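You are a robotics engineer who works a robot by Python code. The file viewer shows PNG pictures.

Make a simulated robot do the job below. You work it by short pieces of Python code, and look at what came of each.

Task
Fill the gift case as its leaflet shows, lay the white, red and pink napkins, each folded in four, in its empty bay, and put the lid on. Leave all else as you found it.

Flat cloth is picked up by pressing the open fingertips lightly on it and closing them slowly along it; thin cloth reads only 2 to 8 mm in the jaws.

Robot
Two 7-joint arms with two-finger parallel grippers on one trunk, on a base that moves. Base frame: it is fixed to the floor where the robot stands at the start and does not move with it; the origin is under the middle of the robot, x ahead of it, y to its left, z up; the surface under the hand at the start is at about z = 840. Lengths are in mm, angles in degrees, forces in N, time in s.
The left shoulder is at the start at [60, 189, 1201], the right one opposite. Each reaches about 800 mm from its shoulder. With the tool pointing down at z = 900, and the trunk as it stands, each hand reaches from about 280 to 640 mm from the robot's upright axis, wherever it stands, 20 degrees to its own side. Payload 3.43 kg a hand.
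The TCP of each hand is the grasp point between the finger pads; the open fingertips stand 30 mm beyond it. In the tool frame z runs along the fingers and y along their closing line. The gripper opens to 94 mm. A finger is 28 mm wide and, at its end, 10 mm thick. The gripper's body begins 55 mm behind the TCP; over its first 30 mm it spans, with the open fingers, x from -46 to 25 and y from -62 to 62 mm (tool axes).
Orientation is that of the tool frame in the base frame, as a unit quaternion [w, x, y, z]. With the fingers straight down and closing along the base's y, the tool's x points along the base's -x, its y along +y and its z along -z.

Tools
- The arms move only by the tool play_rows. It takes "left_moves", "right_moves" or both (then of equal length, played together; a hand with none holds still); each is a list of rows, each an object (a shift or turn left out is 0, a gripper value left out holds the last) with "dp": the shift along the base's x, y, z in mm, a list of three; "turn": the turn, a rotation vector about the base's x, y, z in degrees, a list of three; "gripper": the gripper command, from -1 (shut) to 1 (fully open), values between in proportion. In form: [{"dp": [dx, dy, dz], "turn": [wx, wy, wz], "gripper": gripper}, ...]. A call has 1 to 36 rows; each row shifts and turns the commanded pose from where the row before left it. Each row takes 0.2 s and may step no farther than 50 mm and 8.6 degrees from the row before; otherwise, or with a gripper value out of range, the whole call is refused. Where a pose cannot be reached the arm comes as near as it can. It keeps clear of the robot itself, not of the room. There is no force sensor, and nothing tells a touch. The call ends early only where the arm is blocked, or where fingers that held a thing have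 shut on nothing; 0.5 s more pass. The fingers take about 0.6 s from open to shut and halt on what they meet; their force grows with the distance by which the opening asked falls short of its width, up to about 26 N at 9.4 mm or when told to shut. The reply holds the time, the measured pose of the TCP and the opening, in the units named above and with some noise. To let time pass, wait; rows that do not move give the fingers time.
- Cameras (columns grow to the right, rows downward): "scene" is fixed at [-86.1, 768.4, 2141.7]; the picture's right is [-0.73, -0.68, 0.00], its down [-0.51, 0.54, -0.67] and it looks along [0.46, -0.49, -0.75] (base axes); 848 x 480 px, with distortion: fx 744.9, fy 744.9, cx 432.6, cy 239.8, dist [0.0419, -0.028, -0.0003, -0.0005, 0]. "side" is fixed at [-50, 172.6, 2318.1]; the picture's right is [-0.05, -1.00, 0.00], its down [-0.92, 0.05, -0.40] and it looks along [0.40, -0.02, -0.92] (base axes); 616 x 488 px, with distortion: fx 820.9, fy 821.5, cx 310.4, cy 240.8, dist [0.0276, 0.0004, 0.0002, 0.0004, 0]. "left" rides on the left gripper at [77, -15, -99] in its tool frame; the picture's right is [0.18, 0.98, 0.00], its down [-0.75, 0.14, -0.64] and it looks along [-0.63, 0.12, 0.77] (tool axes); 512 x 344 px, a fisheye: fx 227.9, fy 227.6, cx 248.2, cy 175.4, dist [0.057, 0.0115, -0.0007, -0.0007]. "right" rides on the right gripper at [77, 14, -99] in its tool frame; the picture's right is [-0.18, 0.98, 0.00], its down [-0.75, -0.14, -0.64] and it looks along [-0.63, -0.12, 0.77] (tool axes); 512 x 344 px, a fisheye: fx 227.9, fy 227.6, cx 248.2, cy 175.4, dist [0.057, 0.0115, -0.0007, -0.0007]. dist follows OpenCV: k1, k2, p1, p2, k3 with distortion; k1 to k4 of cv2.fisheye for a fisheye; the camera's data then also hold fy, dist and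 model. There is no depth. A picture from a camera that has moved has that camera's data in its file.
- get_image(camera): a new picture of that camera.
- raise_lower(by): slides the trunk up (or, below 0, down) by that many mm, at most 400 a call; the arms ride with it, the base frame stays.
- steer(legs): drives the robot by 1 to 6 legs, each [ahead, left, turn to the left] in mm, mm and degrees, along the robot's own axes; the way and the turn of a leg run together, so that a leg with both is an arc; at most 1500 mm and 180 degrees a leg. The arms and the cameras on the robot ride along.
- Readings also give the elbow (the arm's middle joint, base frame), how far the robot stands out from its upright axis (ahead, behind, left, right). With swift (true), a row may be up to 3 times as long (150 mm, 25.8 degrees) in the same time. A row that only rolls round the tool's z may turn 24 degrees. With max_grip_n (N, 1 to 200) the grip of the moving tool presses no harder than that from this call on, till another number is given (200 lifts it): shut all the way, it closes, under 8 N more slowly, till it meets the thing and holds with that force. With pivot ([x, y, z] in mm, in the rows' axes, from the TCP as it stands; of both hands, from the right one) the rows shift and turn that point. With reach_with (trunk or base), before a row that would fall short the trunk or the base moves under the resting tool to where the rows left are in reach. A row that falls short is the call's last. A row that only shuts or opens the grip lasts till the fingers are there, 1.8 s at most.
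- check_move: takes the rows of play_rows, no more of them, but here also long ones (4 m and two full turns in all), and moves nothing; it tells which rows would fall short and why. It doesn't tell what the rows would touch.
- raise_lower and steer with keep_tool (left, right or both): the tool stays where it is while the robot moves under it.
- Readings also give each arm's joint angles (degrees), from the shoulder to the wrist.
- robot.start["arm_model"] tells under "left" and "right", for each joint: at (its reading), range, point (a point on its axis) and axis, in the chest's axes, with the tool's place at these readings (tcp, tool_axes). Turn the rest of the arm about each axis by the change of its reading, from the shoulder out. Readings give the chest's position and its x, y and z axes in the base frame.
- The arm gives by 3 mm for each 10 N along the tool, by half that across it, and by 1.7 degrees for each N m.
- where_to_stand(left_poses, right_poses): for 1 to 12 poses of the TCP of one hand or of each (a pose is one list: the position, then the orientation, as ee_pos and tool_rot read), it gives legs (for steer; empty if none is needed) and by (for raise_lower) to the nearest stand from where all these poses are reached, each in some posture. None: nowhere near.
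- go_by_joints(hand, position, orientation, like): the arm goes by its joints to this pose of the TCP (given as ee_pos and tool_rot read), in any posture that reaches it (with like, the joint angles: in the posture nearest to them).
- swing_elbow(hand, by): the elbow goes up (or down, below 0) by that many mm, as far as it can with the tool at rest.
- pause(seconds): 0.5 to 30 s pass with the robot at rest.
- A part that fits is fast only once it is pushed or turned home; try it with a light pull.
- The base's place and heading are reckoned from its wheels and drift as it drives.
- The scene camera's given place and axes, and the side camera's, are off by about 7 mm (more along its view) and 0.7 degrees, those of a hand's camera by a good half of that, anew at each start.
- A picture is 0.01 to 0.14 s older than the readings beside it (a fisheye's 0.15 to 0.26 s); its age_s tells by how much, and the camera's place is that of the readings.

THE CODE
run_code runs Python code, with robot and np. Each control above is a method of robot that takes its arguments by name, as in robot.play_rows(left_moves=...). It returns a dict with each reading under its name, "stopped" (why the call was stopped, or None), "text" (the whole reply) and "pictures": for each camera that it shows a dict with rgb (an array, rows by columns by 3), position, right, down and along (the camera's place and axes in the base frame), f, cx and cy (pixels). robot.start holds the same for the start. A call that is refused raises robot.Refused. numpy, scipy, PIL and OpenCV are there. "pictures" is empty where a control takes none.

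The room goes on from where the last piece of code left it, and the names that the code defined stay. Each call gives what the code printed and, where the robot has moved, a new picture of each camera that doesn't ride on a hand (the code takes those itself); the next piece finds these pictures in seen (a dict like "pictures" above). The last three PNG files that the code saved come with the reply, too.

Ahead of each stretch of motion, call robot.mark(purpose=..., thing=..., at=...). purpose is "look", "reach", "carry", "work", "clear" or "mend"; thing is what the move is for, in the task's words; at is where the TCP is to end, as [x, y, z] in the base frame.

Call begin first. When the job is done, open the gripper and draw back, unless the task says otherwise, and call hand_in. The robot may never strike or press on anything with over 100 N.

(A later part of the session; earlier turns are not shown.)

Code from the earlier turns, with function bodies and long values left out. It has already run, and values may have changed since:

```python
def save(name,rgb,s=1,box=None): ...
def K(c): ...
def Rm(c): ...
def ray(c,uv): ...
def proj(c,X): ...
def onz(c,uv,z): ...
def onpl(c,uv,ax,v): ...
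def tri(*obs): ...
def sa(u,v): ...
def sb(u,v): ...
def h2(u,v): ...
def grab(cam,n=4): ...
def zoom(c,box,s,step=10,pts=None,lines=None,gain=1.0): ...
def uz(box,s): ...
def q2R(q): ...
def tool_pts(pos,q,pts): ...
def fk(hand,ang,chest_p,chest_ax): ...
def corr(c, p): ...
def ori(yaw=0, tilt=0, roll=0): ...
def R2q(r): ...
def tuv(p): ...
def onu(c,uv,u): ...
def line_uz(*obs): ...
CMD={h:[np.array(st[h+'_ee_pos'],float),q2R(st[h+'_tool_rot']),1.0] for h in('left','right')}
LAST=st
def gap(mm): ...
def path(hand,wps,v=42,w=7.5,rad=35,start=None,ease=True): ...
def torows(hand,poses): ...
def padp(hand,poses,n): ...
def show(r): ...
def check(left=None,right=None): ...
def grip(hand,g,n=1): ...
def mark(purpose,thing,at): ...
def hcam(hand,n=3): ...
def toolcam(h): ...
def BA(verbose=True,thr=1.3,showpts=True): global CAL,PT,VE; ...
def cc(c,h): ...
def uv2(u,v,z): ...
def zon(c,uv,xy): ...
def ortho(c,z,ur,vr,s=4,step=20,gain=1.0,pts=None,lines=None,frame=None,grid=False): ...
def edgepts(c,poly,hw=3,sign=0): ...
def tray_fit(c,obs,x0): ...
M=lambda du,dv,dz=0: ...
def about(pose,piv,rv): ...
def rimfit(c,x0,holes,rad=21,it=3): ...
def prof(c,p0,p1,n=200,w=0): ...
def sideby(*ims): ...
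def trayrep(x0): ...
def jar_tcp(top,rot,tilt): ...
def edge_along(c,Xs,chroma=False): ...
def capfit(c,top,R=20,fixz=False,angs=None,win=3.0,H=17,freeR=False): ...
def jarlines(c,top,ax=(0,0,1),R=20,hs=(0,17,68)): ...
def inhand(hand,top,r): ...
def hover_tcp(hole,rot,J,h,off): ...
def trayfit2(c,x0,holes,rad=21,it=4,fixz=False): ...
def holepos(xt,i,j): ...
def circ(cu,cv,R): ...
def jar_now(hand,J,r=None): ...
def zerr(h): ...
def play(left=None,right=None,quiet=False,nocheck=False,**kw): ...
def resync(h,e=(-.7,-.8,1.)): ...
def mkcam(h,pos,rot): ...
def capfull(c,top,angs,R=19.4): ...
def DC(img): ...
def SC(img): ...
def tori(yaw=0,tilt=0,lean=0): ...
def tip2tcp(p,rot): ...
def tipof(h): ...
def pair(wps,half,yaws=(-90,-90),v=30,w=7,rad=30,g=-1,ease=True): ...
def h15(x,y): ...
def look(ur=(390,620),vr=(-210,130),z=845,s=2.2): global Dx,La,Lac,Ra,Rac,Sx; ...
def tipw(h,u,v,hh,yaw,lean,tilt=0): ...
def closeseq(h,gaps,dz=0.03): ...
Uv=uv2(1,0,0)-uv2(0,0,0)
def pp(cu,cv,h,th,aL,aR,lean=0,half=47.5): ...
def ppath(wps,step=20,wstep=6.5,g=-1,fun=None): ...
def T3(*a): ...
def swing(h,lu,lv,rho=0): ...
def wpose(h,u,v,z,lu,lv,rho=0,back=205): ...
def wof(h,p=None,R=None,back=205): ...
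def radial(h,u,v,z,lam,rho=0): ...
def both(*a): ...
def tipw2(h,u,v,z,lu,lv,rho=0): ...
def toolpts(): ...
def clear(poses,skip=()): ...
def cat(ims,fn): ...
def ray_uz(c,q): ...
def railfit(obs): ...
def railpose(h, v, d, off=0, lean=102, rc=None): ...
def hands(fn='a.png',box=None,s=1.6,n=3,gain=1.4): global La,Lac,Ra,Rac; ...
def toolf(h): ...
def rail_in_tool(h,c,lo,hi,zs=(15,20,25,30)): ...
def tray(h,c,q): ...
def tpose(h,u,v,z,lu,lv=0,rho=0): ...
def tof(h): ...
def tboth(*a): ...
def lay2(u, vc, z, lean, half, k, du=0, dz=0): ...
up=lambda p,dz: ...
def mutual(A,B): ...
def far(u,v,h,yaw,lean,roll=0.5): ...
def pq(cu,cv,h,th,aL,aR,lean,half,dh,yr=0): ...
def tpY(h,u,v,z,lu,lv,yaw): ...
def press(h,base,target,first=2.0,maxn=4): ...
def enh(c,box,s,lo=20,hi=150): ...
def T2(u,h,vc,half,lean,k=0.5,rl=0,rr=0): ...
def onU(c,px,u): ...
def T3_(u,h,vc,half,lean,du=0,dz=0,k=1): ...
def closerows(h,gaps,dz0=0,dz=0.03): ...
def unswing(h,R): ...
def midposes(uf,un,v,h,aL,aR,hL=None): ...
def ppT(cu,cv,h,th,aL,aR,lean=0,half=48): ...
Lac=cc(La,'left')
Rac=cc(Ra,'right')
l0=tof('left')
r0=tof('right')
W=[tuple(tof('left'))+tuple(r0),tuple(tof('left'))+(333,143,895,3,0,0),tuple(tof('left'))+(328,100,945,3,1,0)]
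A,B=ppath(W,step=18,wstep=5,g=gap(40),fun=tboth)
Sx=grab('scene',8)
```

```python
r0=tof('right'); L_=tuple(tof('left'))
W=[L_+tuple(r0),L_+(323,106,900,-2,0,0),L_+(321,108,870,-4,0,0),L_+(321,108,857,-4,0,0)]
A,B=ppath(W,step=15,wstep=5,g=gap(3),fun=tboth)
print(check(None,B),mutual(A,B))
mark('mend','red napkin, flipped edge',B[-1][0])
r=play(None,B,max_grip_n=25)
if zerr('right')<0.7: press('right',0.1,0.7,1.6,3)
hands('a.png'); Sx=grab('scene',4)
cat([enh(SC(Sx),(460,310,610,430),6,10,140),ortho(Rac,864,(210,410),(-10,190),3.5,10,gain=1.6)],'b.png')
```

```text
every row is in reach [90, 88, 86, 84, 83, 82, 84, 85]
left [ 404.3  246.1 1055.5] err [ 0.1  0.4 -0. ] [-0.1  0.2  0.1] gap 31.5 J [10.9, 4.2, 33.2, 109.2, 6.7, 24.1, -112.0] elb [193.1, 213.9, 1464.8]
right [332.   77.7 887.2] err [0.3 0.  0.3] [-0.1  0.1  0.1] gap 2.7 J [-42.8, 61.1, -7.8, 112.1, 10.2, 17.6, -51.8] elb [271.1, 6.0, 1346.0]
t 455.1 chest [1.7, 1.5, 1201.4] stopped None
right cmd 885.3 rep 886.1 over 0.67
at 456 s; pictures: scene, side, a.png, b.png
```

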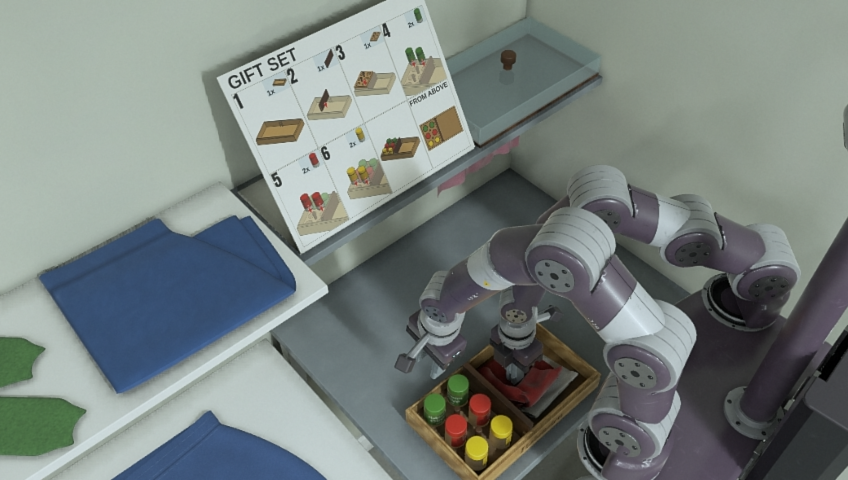

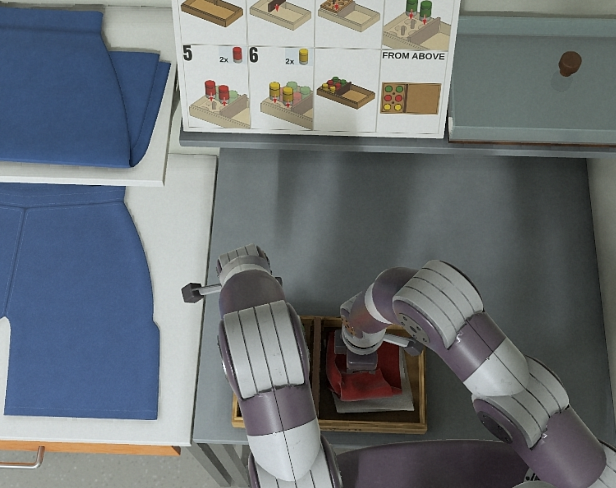

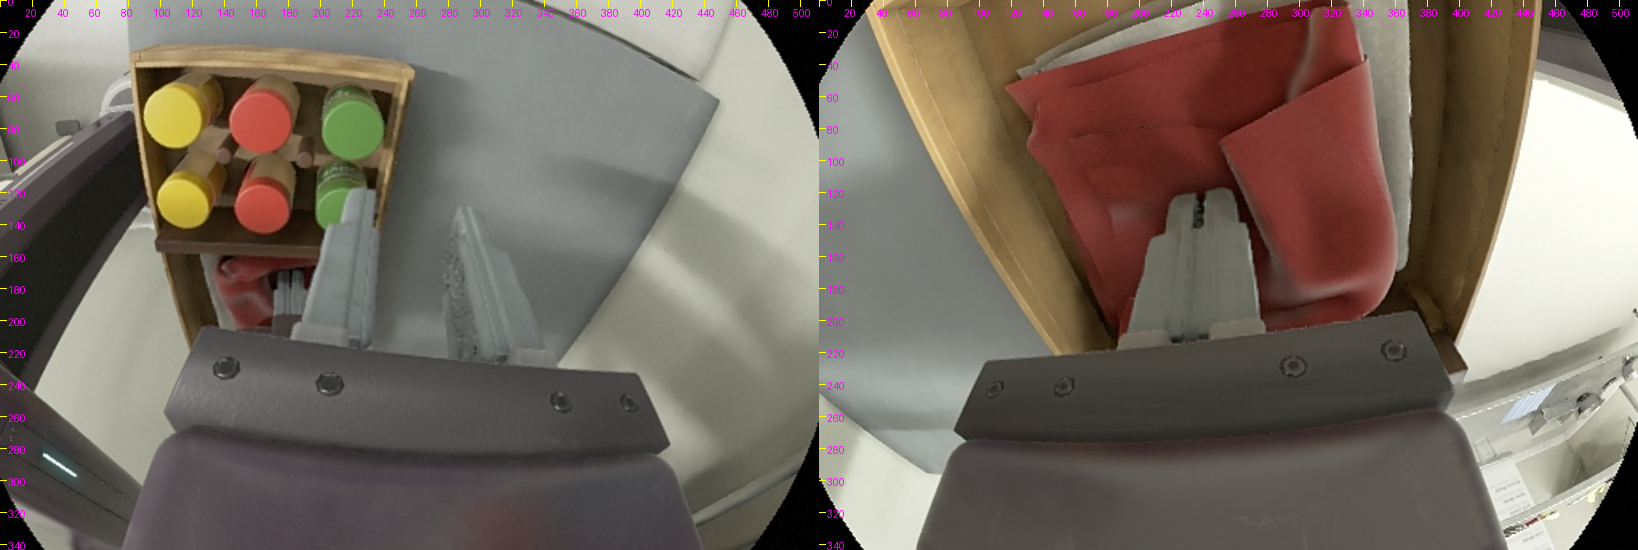

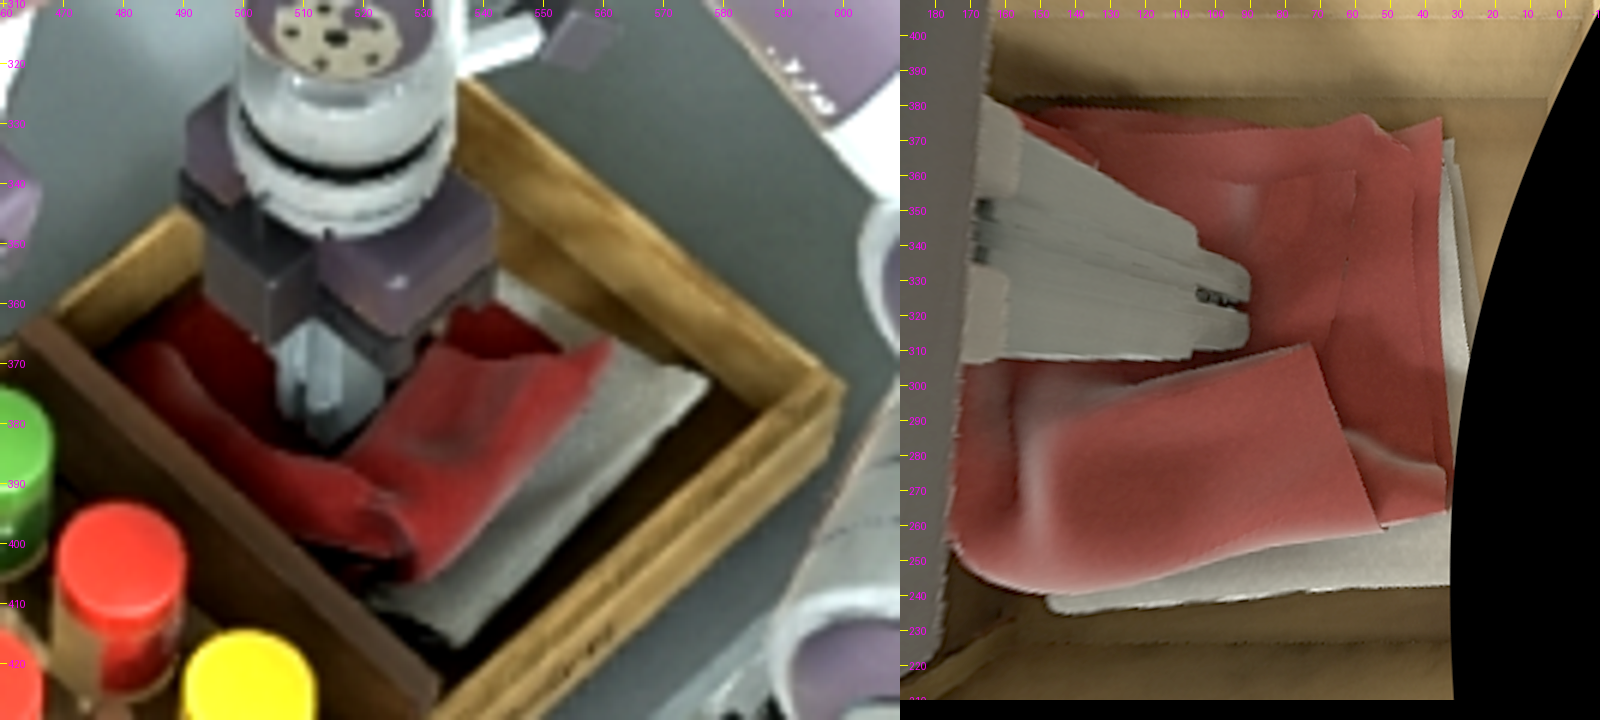

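```python
def sweep(h,g0,gaps,dirv,drift=np.zeros(3)):
    p,R,_=CMD[h]; y=R.apply([0,1,0]); y=y*np.sign(y@dirv)
    return [(p+y*(g-g0)/2+drift*(i+1)/len(gaps),R,gap(g)) for i,g in enumerate(gaps)]
B=sweep('right',3,[9,16,23,30,37,44],-Uv)
mark('mend','red napkin, flipped edge',B[-1][0])
r=play(None,B,max_grip_n=25)
hands('a.png'); Sx=grab('scene',4)
cat([enh(SC(Sx),(460,310,610,430),6,10,140),ortho(Rac,864,(210,410),(-10,190),3.5,10,gain=1.6)],'b.png')
```

```text
left [ 404.2  246.1 1055.5] err [-0.   0.4 -0. ] [-0.1  0.2  0.1] gap 31.5 J [10.9, 4.2, 33.2, 109.1, 6.7, 24.1, -112.0] elb [193.1, 213.9, 1464.8]
right [311.3  79.3 887.4] err [-0.  -0.3  0.6] [-0.3  0.1  0.1] gap 43.4 J [-45.2, 59.7, -6.6, 114.7, 11.5, 15.3, -50.8] elb [261.0, 12.7, 1350.1]
t 457.1 chest [1.5, 1.5, 1201.4] stopped None
at 457 s; pictures: scene, side, a.png, b.png
```

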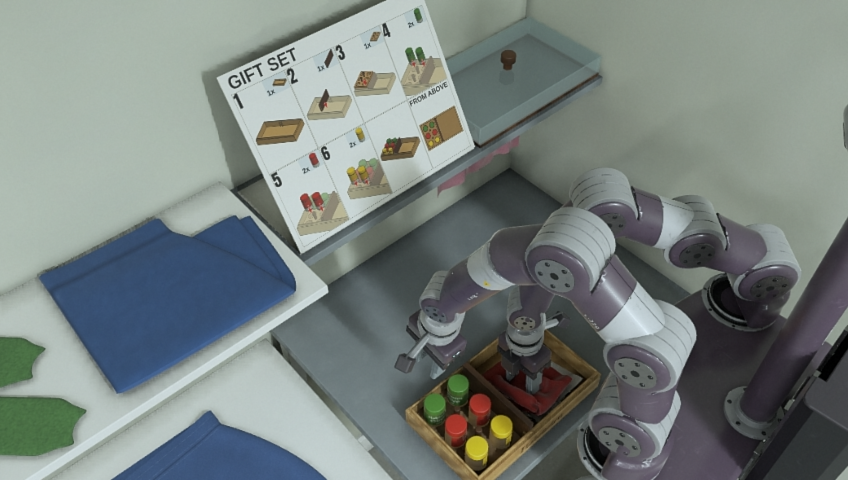

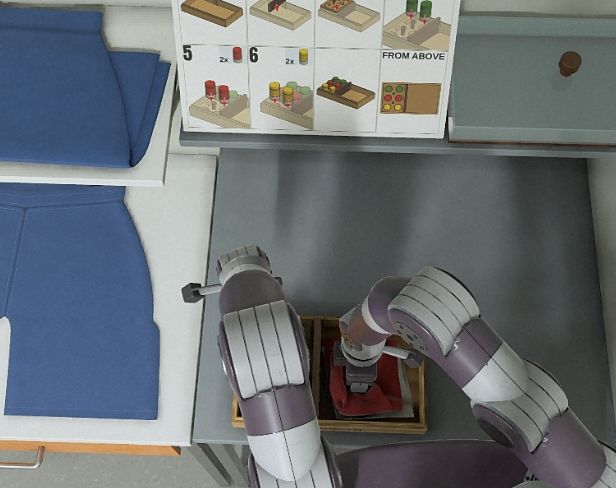

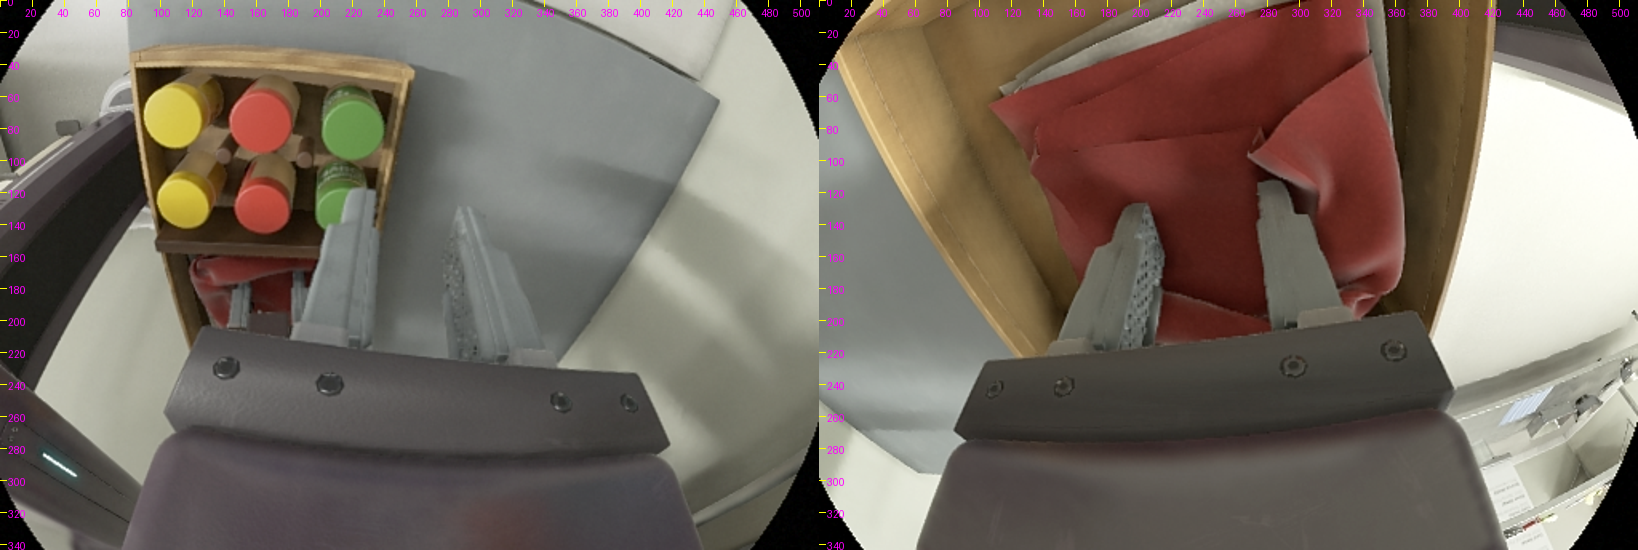

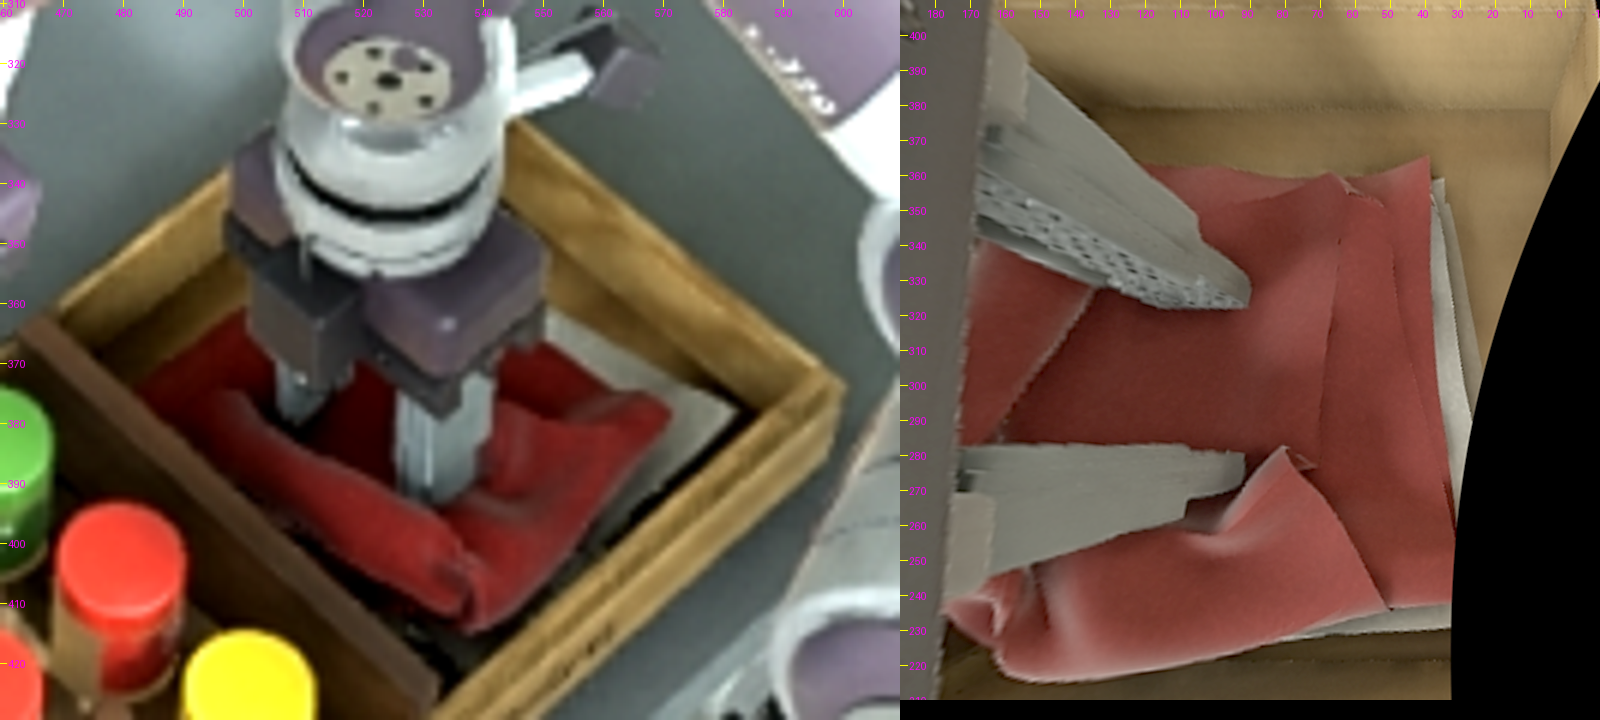

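```python
p,R,_=CMD['right']
gs=[50,56,62,68,74,80]
B=[]
for i,g in enumerate(gs):
    dg=g-44; far=dg*0.72      # the pin moves away, the sweeping finger the rest
    du=far-dg/2
    B.append((p+M(du,-2*(i+1)/6*0,np.sin(np.radians(4))*dg/2-0.1),R,gap(g)))
mark('mend','red napkin, flipped edge',B[-1][0])
r=play(None,B,max_grip_n=25)
hands('a.png'); Sx=grab('scene',4)
cat([enh(SC(Sx),(460,310,610,430),6,10,140),ortho(Rac,864,(210,410),(-10,190),3.5,10,gain=1.6)],'b.png')
```

```text
left [ 404.3  246.  1055.5] err [ 0.1  0.3 -0. ] [-0.1  0.2  0.1] gap 31.5 J [10.9, 4.2, 33.2, 109.2, 6.7, 24.1, -112.0] elb [193.1, 213.9, 1464.8]
right [318.7  79.1 888.2] err [-0.5  0.2  0.3] [-0.2  0.1  0.1] gap 79.8 J [-44.4, 59.8, -6.8, 113.9, 10.7, 16.0, -50.9] elb [264.0, 10.8, 1348.9]
t 458.6 chest [1.6, 1.4, 1201.4] stopped None
at 459 s; pictures: scene, side, a.png, b.png
```

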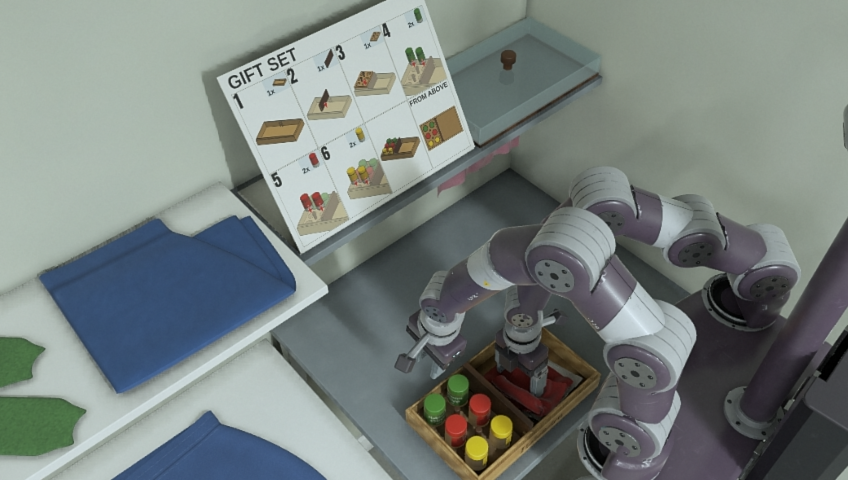

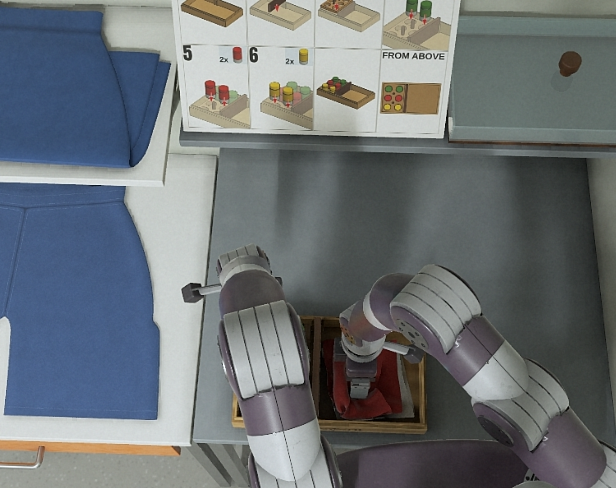

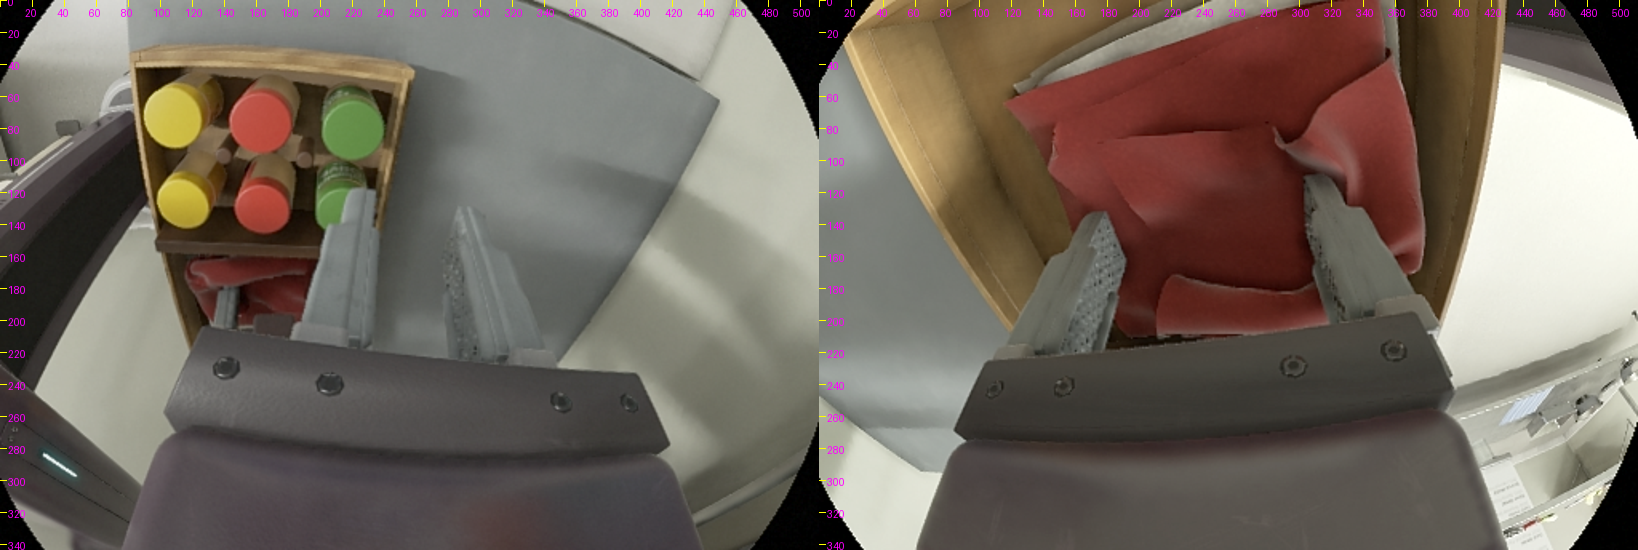

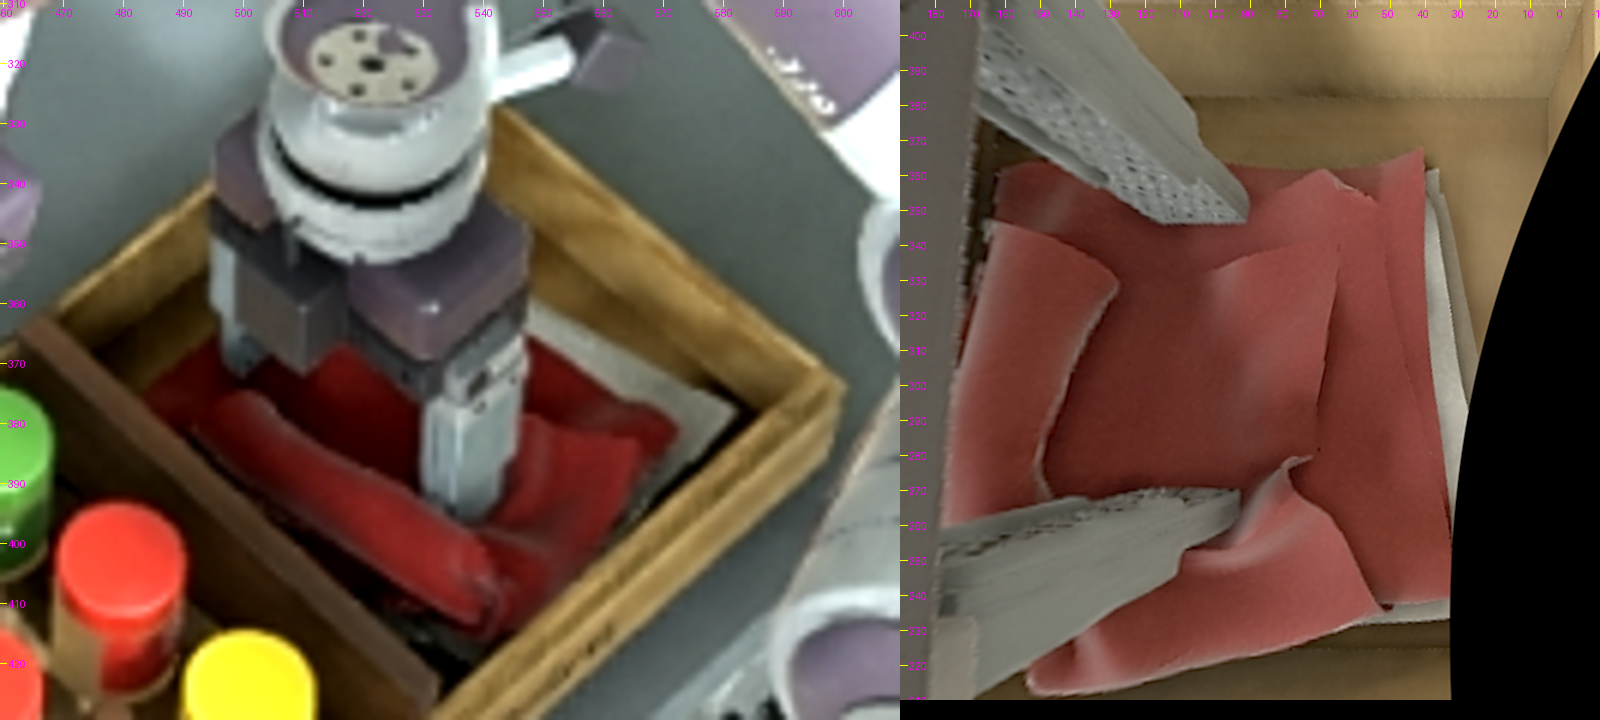

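```python
r0=tof('right'); L_=tuple(tof('left'))
W=[L_+tuple(r0),L_+(r0[0]+4,108,885,-3,0,0),L_+(325,95,935,0,0,0)]
A,B=ppath(W,step=16,wstep=5,g=gap(74),fun=tboth)
print(check(None,B),mutual(A,B))
mark('clear','red napkin',B[-1][0])
r=play(None,B,max_grip_n=25)
hands('a.png'); Sx=grab('scene',8); Dx=grab('side',8)
cat([enh(SC(Sx),(460,310,610,430),6,10,140),ortho(Rac,868,(210,410),(-10,190),3.5,10,gain=1.6)],'b.png')
```

```text
every row is in reach [82, 82, 82, 83, 88, 93, 95]
left [ 404.3  246.  1055.5] err [ 0.1  0.3 -0. ] [-0.1  0.2  0.1] gap 31.5 J [10.9, 4.2, 33.2, 109.1, 6.7, 24.1, -112.0] elb [193.1, 215.1, 1465.1]
right [332.3  64.2 965.8] err [-0.1 -0.4  0.8] [0.  0.3 0.2] gap 73.9 J [-42.8, 47.1, -8.5, 120.7, 0.5, 20.8, -42.6] elb [238.1, -24.1, 1412.0]
t 460.4 chest [1.6, 1.3, 1201.4] stopped None
at 460 s; pictures: scene, side, a.png, b.png
```

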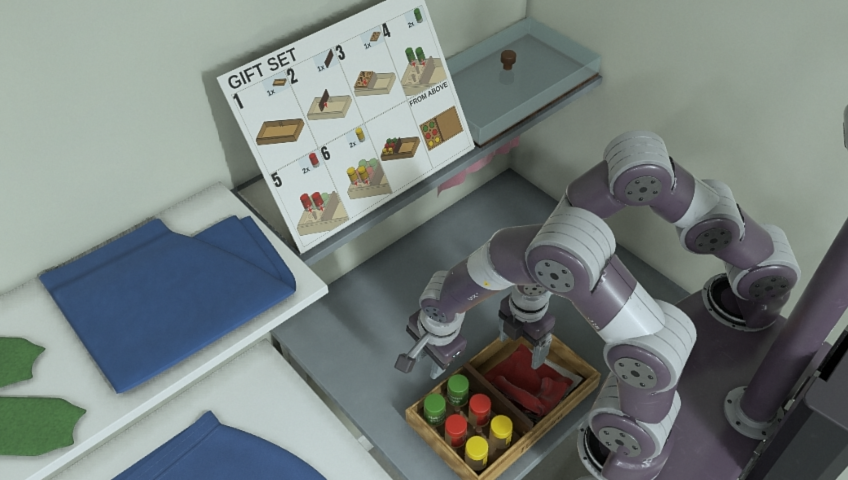

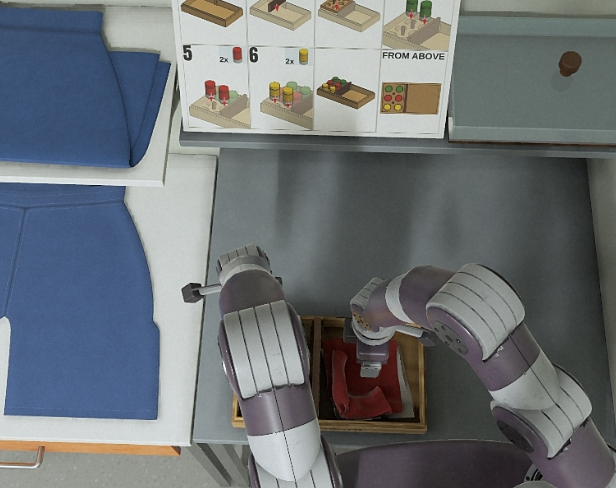

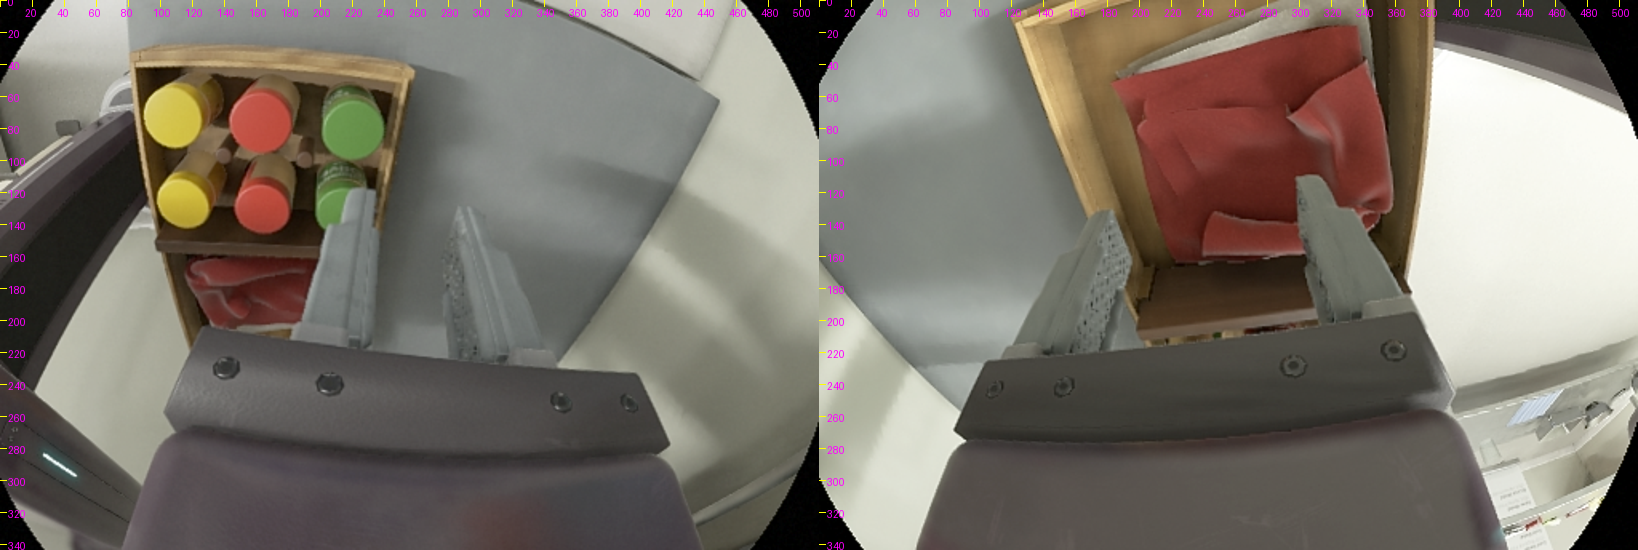

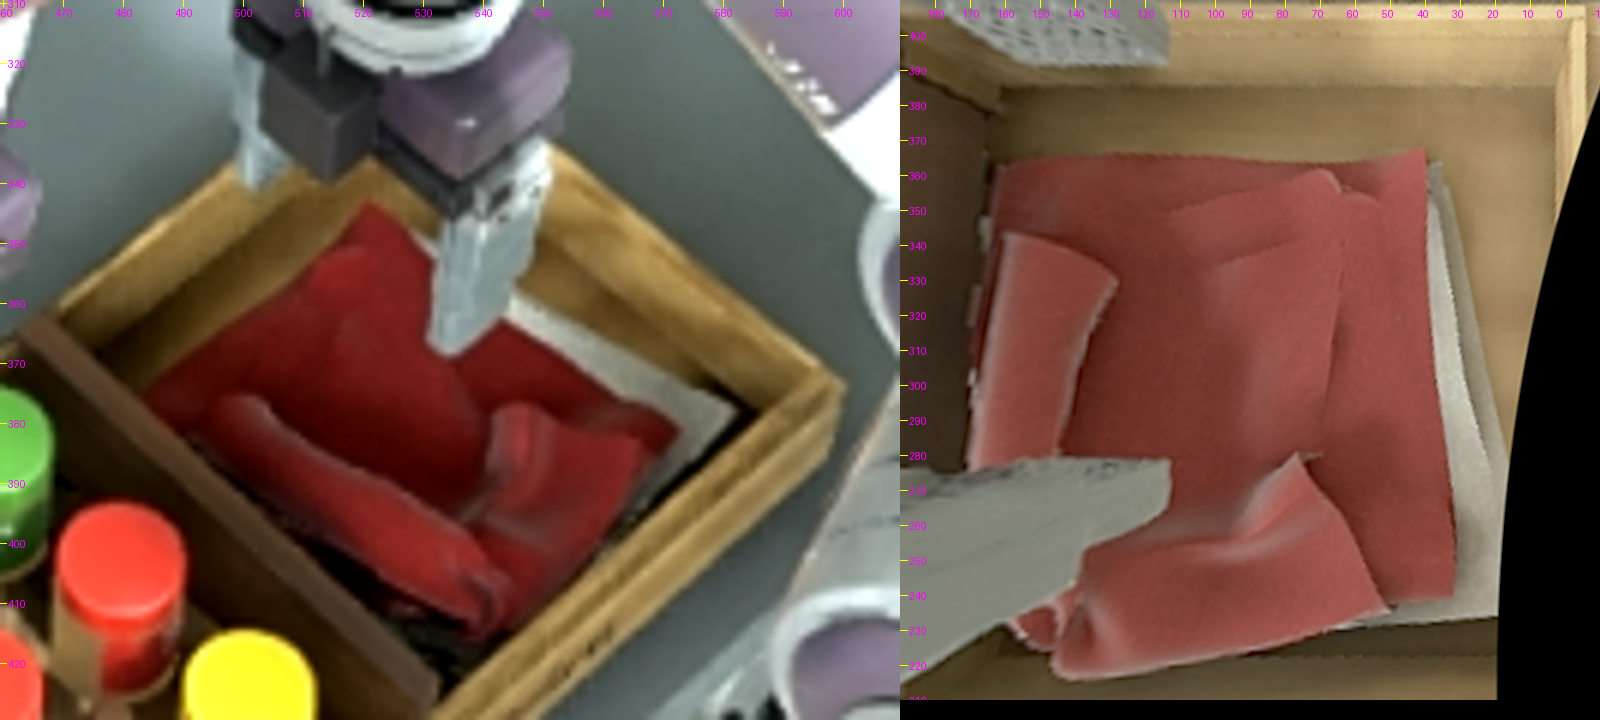

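```python
def unswing2(h,R,near):
    lu,lv,rho=unswing(h,R); rho=near+((rho-near+180)%360-180); return lu,lv,rho
l0=tof('left'); r0=tof('right')
W=[tuple(l0)+tuple(r0),(360,220,1000,6,0,55, 335,10,945,2,2,0),(335,150,960,2,0,120, 345,-75,950,3,2,0),(314,85,905,0,0,180, 348,-115,950,3,2,0)]
A,B=ppath(W,step=30,wstep=8.2,g=gap(24),fun=tboth)
print(len(A),check(A,B)[:230]); print(mutual(A,B),clear(A),clear(B))
```

```text
26 every row is in reach
[94, 90, 88, 86, 86, 87, 89, 92, 96, 103, 107, 112, 119, 118, 116, 116, 110, 99, 91, 84, 81, 77, 71, 69, 66, 63] {'shelf': (136, 1), 'leaflet': (144, 2), 'wshelf': (108, 0), 'wall': (331, 25), 'case': (12, 25), 'jars': (37, 18), 'table': (65, 25)} {'shelf': (166, 24), 'leaflet': (175, 9), 'wshelf': (294, 0), 'wall': (126, 25), 'case': (42, 0), 'jars': (76, 0), 'table': (95, 0)}
at 460 s; pictures: scene, side
```

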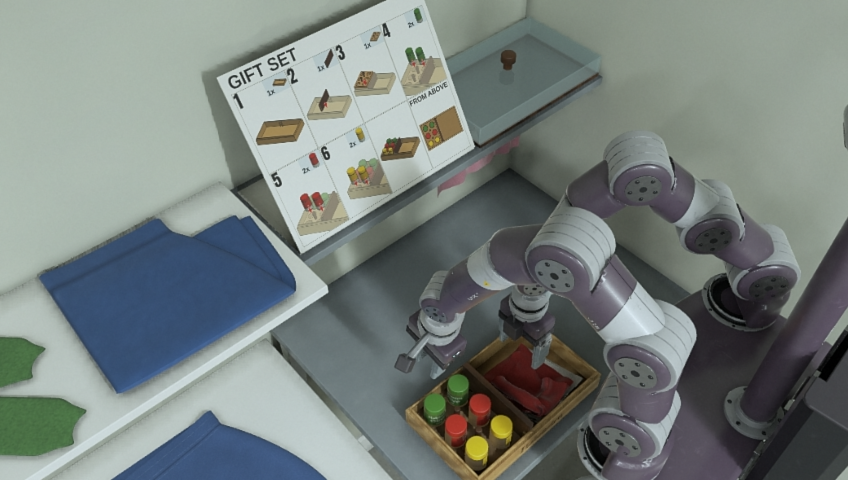

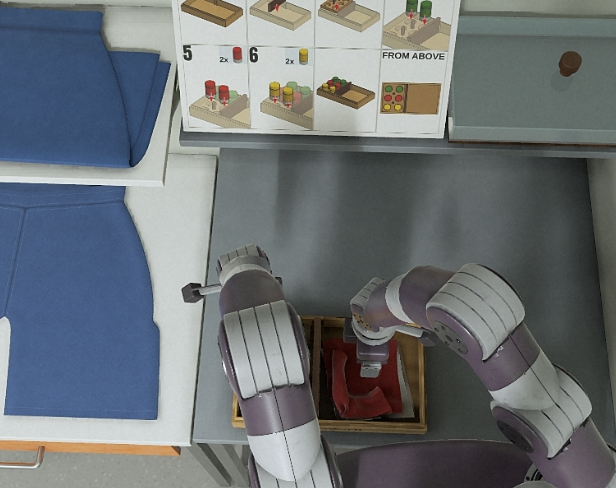

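```python
B=[(b[0],b[1],gap(max(24,74-8*i))) for i,b in enumerate(B)]
mark('mend','red napkin top corner',A[-1][0])
r=play(A,B,max_grip_n=25)
hands('a.png')
cat([ortho(Lac,868,(210,410),(-10,190),4,10,gain=1.8)],'b.png')
```

```text
left [321.1  55.1 935.2] err [ 0.6 -0.5  0.2] [ 0.1  0.2 -0.3] gap 23.5 J [-27.2, 18.5, 42.4, 107.9, 0.1, 11.4, 111.5] elb [243.0, 95.2, 1399.0]
right [ 333.1 -147.4  980.4] err [-1.1  0.2  0.5] [-0.1  0.2 -0.1] gap 23.0 J [-7.8, 29.4, 5.6, 138.3, 18.4, 3.8, -95.2] elb [256.0, -162.1, 1450.1]
t 466.7 chest [1.6, -0.4, 1201.6] stopped None
at 467 s; pictures: scene, side, a.png, b.png
```

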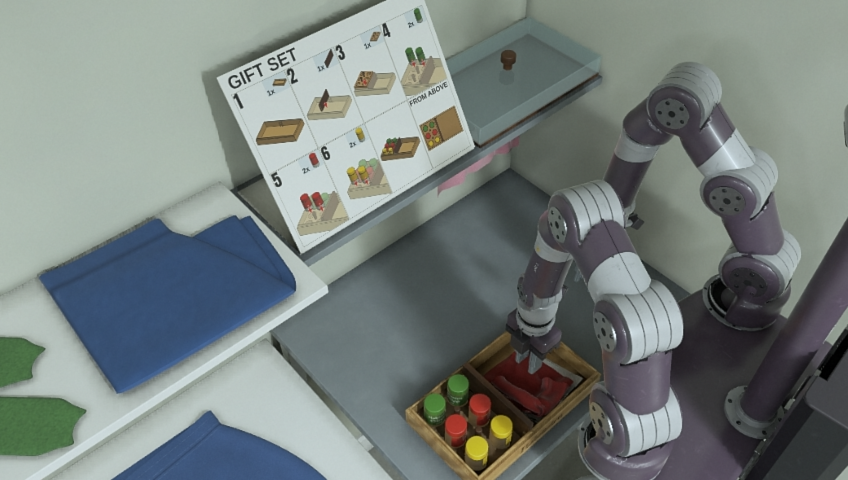

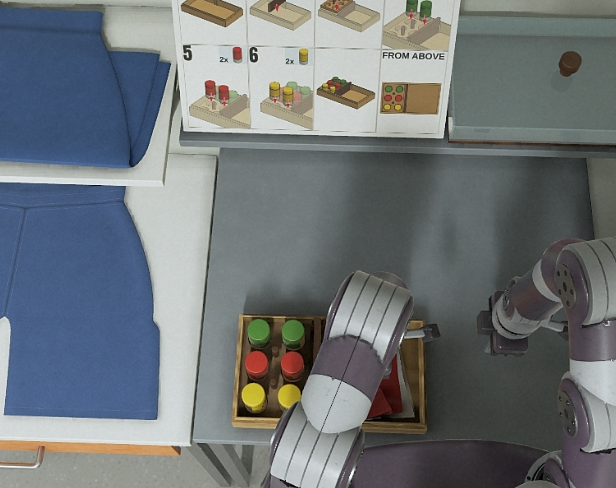

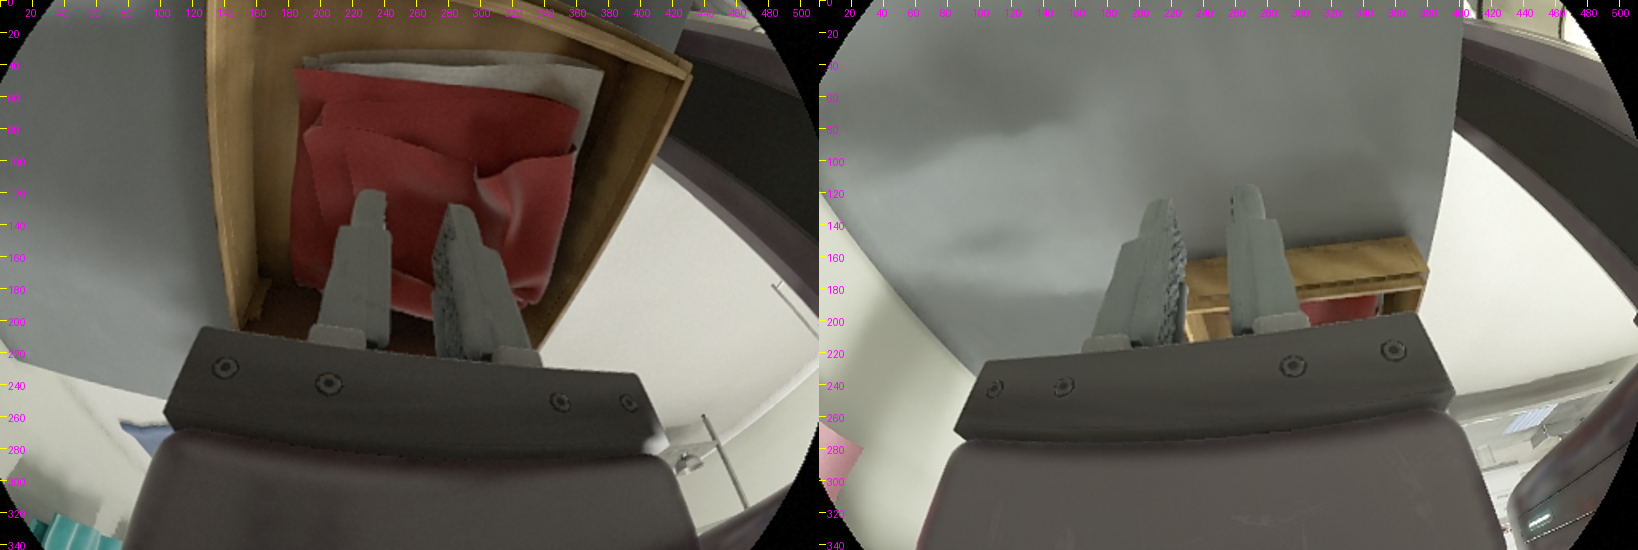

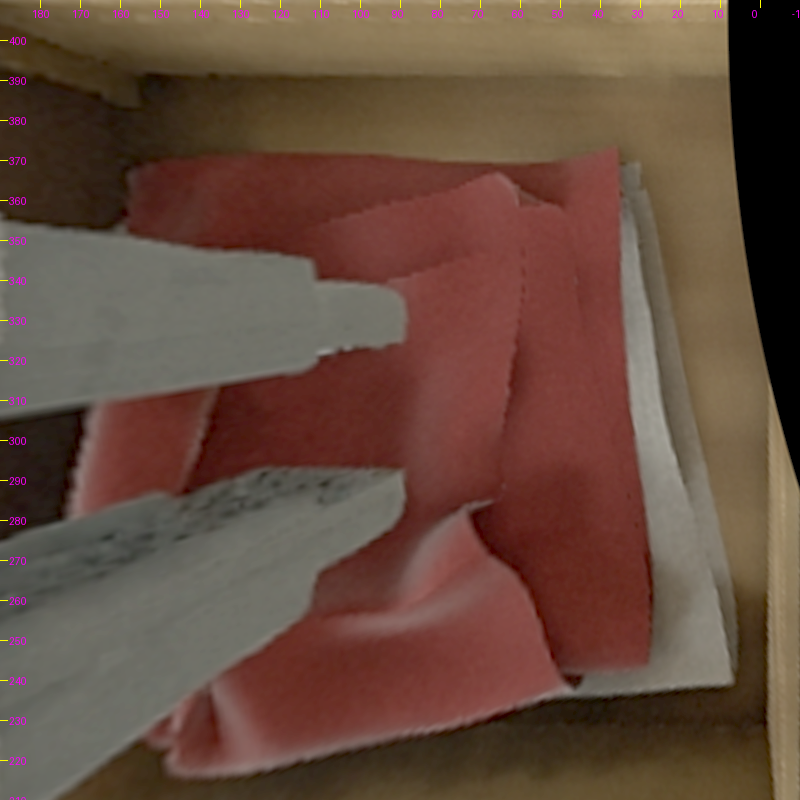

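```python
p1,R1=tpose('left',317,79,861,0,0,180)
A=path('left',[(p1,R1,gap(24))],v=12)
mark('reach','red napkin top corner',p1)
r=play(A,None,max_grip_n=25)
if zerr('left')<0.7: press('left',0.1,0.9,1.4,3)
hands('a.png')
cat([enh(Lac,(170,60,340,200),6,10,150)],'b.png')
```

```text
left [323.1  48.7 891. ] err [ 0.2 -0.7  0. ] [-0.2  0.2  0.2] gap 23.5 J [-28.0, 26.4, 45.1, 102.2, 1.6, 6.3, 111.2] elb [265.0, 80.0, 1362.0]
right [ 333.2 -147.5  980.4] err [-1.   0.1  0.5] [-0.1  0.2 -0.1] gap 23.0 J [-7.8, 29.4, 5.5, 138.3, 18.4, 3.8, -95.2] elb [255.0, -162.0, 1450.1]
t 468.2 chest [1.8, -0.5, 1201.6] stopped None
left cmd 889.6 rep 889.9 over 0.2
left cmd 887.8 rep 888.1 over 0.2
left cmd 886.0 rep 886.9 over 0.8
at 470 s; pictures: scene, side, a.png, b.png
```

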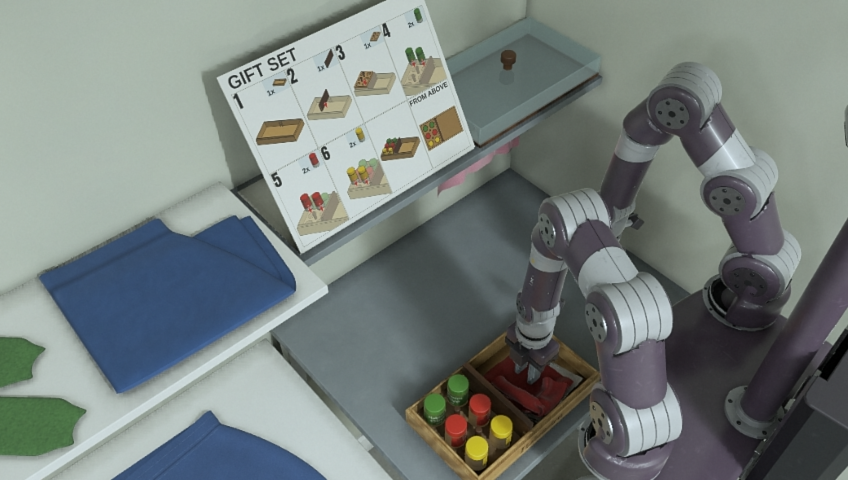

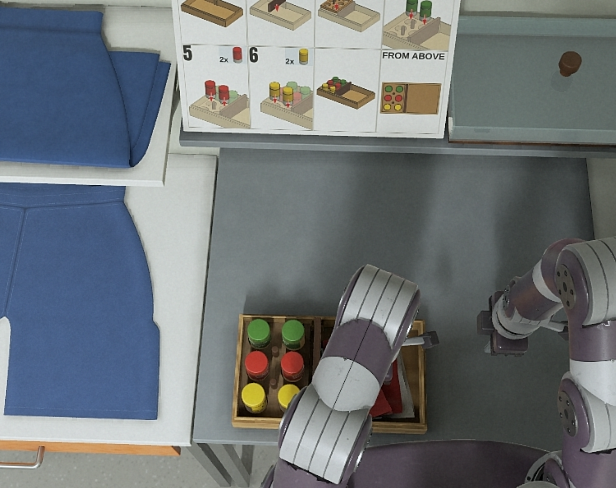

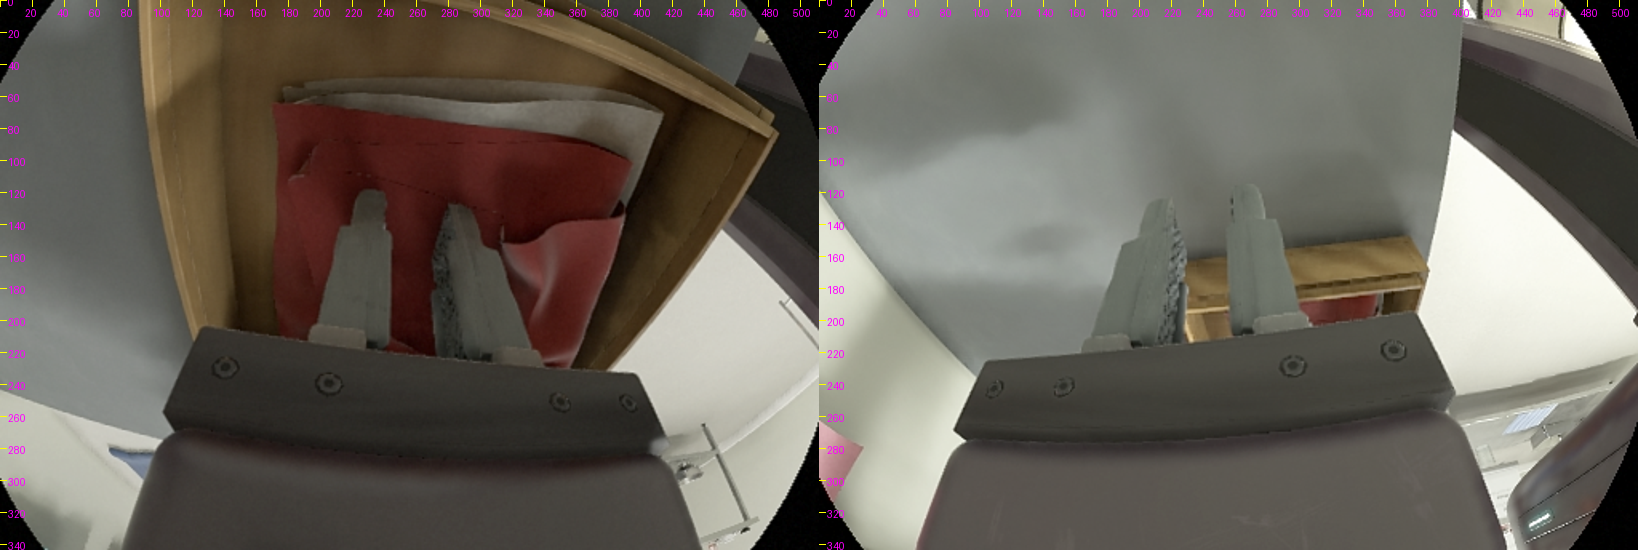

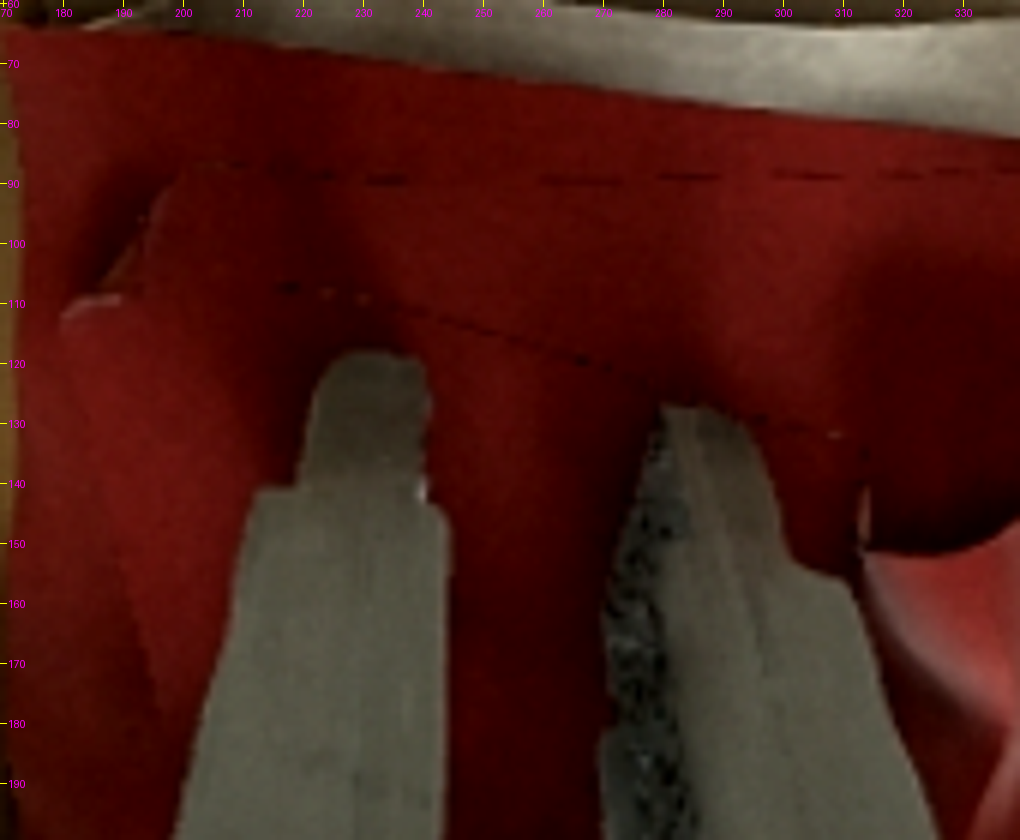

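```python
r=play(closerows('left',[14,-1,-1],-0.2),None,max_grip_n=25)
if 1<LAST['left_finger_gap']<3:
    p,R,_=CMD['left']; mark('mend','red napkin top corner',p+M(0,12,40))
    r=play(path('left',[(p+M(0,12,40),R,-1)],v=14),None)
hands('a.png')
```

```text
left [323.4  48.5 886.7] err [ 0.5 -0.9  1. ] [-0.1  0.1  0.4] gap 0.0 J [-28.0, 27.2, 45.2, 101.7, 0.8, 5.9, 112.3] elb [267.0, 78.9, 1357.9]
right [ 333.2 -147.5  980.4] err [-1.   0.1  0.5] [-0.1  0.2 -0.1] gap 23.0 J [-7.8, 29.4, 5.5, 138.3, 18.4, 3.8, -95.2] elb [255.1, -162.2, 1450.1]
t 471.5 chest [1.8, -0.5, 1201.6] stopped None
at 472 s; pictures: scene, side, a.png
```

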